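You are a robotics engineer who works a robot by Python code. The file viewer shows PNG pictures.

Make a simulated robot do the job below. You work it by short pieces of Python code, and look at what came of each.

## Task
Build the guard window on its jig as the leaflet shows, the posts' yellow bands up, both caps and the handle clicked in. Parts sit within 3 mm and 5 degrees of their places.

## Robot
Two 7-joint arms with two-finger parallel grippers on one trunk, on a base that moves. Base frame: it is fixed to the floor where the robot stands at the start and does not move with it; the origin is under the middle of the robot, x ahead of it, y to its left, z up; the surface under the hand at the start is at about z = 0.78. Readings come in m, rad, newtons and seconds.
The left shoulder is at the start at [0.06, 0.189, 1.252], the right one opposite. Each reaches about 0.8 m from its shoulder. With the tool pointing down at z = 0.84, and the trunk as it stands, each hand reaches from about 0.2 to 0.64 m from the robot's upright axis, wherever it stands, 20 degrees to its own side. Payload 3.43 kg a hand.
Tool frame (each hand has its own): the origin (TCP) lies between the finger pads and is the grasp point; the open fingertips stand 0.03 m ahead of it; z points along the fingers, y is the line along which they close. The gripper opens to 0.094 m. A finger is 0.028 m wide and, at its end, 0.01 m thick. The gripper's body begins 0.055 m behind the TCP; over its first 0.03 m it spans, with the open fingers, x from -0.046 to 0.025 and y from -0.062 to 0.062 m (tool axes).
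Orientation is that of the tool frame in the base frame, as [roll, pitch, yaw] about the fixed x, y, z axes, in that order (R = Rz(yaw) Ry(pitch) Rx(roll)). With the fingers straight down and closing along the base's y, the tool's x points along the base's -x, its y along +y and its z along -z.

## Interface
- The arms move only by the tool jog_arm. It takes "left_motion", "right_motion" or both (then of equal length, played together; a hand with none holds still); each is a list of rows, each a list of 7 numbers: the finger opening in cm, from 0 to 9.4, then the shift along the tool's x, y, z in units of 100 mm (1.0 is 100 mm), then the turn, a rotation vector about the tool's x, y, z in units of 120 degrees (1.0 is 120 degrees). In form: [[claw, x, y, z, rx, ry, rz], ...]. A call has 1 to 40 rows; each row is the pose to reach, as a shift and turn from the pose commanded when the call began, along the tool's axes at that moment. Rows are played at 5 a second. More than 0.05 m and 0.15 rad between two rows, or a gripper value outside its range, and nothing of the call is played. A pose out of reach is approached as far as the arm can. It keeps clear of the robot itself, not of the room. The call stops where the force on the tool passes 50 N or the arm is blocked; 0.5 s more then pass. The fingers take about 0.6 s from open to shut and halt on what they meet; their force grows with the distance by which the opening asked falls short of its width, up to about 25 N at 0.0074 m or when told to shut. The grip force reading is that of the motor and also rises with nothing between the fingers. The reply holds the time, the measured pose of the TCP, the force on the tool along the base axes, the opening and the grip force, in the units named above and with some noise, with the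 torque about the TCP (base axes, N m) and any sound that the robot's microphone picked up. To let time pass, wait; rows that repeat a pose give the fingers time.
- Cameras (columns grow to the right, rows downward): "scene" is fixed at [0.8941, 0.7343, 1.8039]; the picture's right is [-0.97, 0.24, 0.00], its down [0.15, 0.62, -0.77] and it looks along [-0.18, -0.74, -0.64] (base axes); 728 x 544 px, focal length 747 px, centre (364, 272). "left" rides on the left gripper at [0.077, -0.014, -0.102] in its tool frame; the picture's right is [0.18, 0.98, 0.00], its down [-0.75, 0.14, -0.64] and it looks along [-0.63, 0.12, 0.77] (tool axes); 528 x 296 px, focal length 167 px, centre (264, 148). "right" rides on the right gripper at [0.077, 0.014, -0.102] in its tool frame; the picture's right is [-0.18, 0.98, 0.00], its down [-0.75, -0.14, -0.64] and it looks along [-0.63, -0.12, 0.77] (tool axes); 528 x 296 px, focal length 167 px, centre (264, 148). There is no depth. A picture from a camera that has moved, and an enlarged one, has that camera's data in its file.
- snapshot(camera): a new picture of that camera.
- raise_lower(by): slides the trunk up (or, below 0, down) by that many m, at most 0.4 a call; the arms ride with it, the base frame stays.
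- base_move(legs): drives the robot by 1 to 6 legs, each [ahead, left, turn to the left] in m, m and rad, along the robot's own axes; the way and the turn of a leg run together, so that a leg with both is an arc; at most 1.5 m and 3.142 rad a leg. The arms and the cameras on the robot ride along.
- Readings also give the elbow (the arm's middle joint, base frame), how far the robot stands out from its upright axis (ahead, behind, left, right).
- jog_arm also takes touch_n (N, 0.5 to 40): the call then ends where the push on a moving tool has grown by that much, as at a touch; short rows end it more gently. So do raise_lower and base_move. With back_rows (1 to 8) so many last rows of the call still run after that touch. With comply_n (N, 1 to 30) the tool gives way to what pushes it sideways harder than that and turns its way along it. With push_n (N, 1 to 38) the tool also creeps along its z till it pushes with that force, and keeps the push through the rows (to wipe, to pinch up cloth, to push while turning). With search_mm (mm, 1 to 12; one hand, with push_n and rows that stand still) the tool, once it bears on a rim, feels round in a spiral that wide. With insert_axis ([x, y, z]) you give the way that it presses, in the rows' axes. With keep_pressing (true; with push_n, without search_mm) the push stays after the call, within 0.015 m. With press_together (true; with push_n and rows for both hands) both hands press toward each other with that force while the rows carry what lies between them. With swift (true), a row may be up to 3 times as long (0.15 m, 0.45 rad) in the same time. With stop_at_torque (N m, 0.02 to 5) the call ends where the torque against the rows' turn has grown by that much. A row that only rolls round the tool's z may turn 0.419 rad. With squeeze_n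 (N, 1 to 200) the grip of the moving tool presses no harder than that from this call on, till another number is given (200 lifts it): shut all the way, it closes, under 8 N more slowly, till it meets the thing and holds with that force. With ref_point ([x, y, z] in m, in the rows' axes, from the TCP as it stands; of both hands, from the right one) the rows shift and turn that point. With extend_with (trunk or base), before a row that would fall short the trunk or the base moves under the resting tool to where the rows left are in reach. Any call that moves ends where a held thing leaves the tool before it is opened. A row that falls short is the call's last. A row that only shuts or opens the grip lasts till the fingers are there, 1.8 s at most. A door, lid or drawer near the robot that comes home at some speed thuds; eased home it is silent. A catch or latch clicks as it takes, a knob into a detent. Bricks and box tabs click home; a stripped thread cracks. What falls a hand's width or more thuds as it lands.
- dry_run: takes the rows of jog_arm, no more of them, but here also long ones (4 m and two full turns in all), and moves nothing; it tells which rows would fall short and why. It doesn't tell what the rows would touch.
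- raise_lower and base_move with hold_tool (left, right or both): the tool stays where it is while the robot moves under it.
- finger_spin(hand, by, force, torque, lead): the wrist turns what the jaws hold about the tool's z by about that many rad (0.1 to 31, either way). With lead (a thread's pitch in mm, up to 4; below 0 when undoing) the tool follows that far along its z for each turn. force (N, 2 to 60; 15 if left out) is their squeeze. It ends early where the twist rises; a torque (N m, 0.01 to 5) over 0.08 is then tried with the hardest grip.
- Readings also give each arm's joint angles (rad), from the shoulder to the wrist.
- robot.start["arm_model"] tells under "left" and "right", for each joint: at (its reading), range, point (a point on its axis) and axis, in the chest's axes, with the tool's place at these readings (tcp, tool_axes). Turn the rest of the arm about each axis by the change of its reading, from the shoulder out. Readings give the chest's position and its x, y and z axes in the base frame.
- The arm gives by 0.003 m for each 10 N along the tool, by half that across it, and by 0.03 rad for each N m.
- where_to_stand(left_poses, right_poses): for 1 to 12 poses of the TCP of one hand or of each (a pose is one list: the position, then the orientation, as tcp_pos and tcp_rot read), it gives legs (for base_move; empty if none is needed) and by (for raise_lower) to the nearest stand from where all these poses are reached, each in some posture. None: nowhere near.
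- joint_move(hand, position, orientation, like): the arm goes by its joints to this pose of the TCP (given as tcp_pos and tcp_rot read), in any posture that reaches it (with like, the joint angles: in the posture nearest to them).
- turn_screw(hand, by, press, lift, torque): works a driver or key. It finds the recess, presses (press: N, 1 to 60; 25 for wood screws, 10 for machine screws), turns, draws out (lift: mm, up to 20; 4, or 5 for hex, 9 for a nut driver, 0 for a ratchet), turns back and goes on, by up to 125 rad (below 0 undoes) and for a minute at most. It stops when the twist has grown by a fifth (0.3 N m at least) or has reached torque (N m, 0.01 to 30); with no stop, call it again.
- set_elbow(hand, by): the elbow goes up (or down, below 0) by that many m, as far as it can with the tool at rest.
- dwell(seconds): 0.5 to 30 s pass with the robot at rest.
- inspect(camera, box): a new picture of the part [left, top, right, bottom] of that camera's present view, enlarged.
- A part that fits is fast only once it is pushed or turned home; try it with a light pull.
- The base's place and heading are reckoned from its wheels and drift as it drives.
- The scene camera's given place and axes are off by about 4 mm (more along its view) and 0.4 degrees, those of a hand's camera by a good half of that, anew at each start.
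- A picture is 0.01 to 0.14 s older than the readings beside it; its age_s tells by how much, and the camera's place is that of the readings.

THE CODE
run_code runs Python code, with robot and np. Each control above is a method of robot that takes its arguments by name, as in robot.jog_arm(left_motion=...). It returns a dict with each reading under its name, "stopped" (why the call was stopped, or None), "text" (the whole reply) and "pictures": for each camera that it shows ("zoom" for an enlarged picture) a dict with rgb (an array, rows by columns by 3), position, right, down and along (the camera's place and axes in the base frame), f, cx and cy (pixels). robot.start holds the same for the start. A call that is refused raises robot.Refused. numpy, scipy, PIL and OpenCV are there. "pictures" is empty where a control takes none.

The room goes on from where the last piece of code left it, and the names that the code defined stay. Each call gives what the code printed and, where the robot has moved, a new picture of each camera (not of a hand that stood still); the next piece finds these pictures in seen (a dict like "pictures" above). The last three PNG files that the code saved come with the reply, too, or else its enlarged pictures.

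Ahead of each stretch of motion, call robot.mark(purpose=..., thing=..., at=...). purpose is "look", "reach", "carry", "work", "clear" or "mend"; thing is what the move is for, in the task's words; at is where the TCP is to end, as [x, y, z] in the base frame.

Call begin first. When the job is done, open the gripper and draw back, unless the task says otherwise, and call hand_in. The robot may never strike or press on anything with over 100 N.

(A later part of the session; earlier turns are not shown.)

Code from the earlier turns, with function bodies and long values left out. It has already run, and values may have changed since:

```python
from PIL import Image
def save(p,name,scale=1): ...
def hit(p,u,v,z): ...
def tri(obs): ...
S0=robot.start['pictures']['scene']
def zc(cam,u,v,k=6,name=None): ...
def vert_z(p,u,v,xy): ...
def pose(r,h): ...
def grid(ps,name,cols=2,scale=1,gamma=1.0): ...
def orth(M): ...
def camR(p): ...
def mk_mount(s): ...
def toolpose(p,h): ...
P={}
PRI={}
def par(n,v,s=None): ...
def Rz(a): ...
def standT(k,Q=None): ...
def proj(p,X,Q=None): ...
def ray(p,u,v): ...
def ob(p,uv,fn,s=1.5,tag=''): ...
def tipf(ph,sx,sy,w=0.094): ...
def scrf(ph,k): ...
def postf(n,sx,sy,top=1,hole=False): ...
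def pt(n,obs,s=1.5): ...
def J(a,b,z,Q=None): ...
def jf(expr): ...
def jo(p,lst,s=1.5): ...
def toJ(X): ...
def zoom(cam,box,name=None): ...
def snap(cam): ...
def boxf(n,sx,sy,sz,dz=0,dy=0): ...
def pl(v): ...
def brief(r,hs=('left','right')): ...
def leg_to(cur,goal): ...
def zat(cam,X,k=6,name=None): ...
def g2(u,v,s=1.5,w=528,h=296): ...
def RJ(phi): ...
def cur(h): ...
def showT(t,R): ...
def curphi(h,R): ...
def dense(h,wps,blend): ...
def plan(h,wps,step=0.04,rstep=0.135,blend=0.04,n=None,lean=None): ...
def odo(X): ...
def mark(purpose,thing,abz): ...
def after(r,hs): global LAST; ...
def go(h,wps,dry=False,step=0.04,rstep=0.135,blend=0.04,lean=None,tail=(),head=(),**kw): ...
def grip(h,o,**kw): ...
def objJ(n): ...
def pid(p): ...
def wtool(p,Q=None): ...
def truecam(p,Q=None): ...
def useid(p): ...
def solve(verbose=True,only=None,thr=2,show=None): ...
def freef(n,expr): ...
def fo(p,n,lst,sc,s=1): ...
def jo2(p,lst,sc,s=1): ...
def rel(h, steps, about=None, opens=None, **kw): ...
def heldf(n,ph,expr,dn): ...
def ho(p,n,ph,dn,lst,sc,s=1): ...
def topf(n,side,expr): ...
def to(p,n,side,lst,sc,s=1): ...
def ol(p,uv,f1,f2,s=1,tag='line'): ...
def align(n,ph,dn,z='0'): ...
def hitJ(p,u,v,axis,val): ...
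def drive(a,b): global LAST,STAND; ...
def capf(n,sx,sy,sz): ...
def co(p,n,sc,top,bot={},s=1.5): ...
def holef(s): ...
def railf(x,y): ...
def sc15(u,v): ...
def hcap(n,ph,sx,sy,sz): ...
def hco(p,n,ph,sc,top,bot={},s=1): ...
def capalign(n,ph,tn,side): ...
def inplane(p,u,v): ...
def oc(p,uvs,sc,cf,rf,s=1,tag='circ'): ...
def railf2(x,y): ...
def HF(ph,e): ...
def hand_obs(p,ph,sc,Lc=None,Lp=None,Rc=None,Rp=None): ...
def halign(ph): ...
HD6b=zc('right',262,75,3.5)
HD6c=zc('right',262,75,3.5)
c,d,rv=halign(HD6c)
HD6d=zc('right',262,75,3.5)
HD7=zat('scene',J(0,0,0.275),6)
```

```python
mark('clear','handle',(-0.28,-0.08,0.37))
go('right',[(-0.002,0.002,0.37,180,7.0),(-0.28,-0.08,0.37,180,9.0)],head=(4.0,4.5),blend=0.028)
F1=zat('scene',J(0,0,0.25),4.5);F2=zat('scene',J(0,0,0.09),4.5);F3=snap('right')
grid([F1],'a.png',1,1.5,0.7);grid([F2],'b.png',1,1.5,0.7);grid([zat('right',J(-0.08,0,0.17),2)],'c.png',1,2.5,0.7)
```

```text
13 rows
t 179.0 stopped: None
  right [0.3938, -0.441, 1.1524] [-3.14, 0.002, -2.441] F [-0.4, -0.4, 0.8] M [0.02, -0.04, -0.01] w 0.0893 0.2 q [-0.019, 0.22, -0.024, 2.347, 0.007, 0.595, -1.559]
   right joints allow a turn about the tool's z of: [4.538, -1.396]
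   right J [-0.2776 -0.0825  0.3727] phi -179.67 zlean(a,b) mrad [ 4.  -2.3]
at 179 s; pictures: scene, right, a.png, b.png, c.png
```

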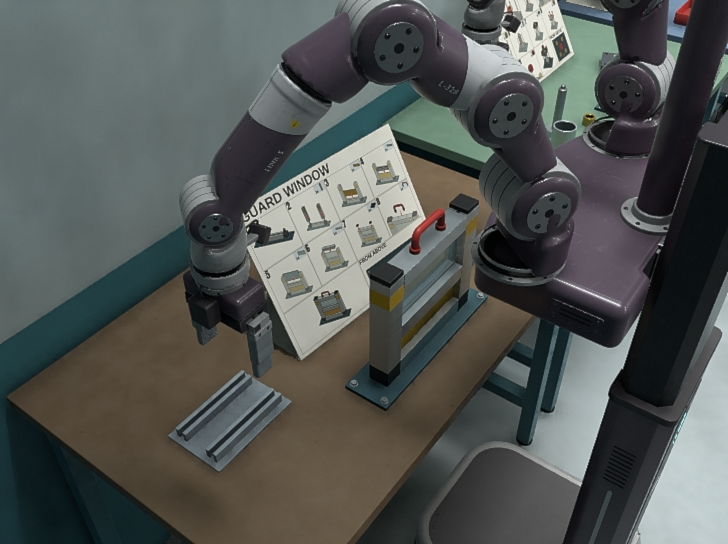

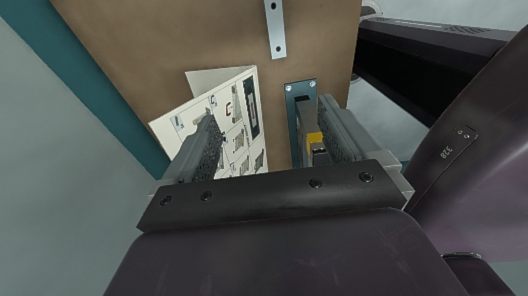

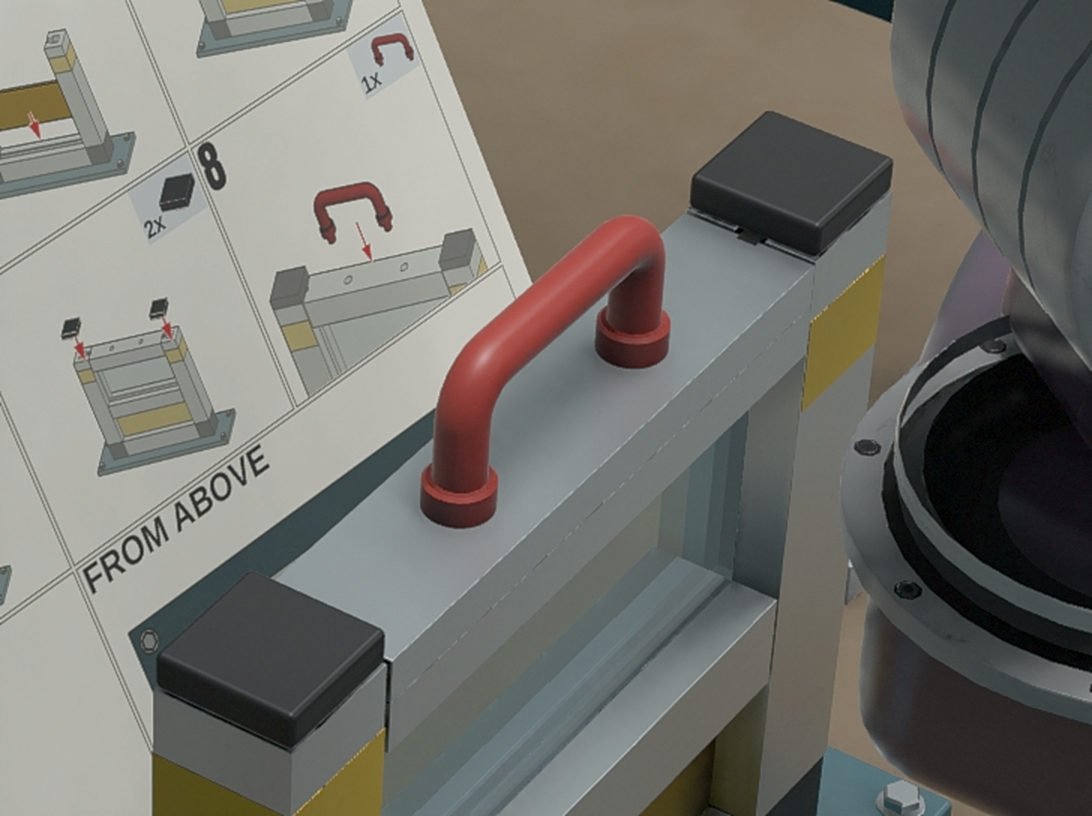

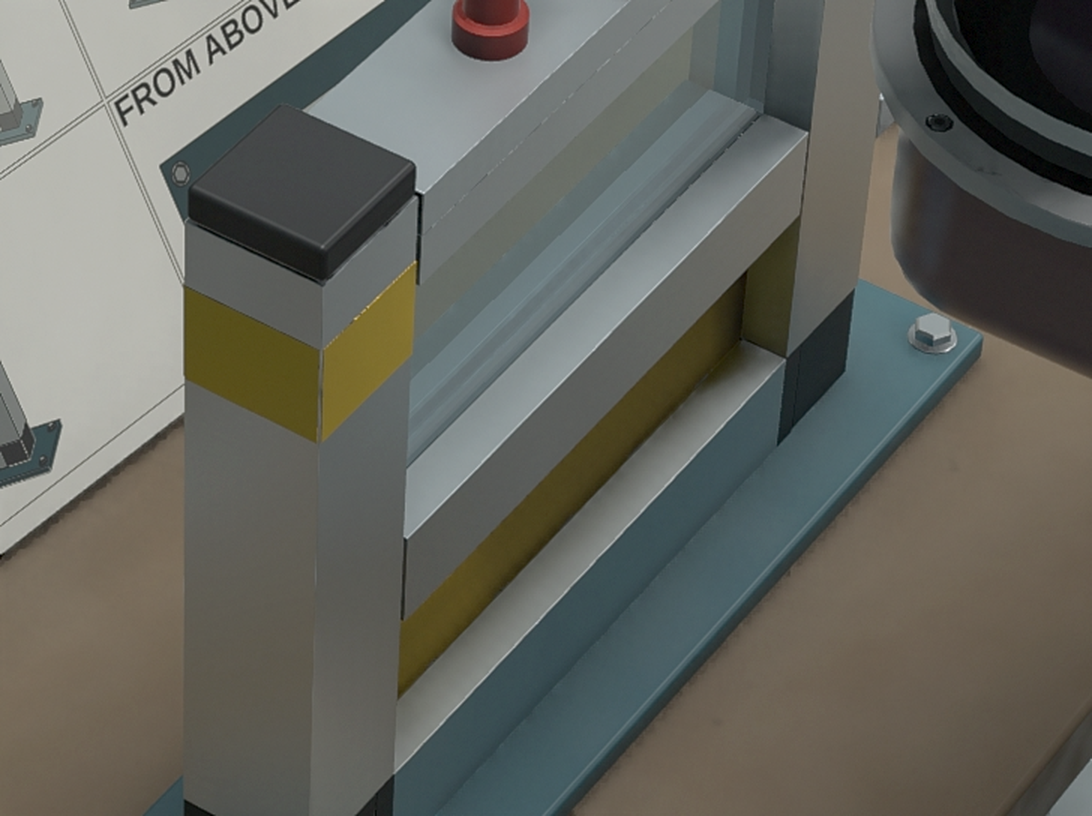

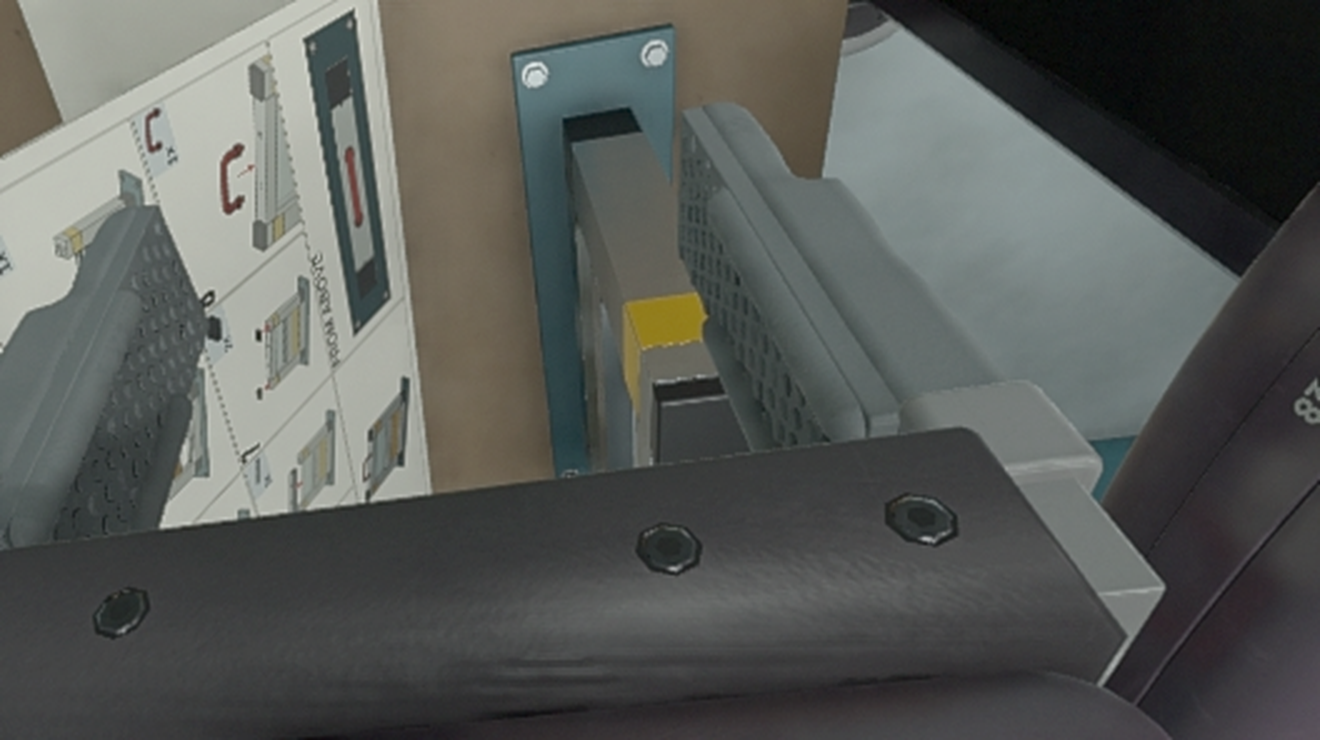

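```python
zt=P['zt'][0]
print('top rail front corners',toJ(hit(F1,*sc15(392,661),zt+0.244)),toJ(hit(F1,*sc15(813,266),zt+0.244)))
print('mid rail front corners',toJ(hit(F2,*sc15(407,538),zt+0.1305)),toJ(hit(F2,*sc15(808,132),zt+0.1305)))
print('post tops outer/inner front',toJ(hit(F1,*sc15(292,752),zt+0.2444)),toJ(hit(F1,*sc15(816,260),zt+0.2444)))
print('collars',toJ(hit(F1,*sc15(458,503),zt+0.244)),toJ(hit(F1,*sc15(631,346),zt+0.244)))
print('post feet',hitJ(F2,*sc15(394,773),1,0.0197),hitJ(F2,*sc15(787,358),1,0.0197))
print('leaflet corner now',toJ(hit(F3,257.5,66,zt+0.002)))
S1=snap('scene');D=np.abs(S1['rgb'].astype(int)-S0['rgb'].astype(int)).astype(np.uint8);Image.fromarray(np.clip(D.astype(int)*3,0,255).astype(np.uint8)).save('a.png')
```

```text
top rail front corners [0.0975 0.0194 0.244 ] [-0.0991  0.0197  0.244 ]
mid rail front corners [0.0986 0.0197 0.1305] [-0.0988  0.0197  0.1305]
post tops outer/inner front [0.1386 0.019  0.2444] [-0.1013  0.0192  0.2444]
collars [ 0.0382 -0.0009  0.244 ] [-0.0415 -0.0004  0.244 ]
post feet [0.1    0.0197 0.0451] [-0.101   0.0197  0.0442]
leaflet corner now [-0.2395 -0.1088  0.002 ]
at 179 s; pictures: a.png
```

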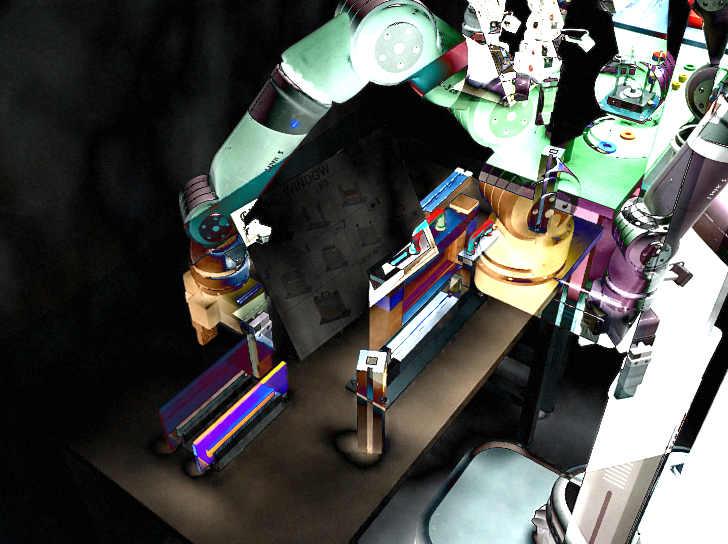

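Request:
hand_in()

```text
Handed in.
```

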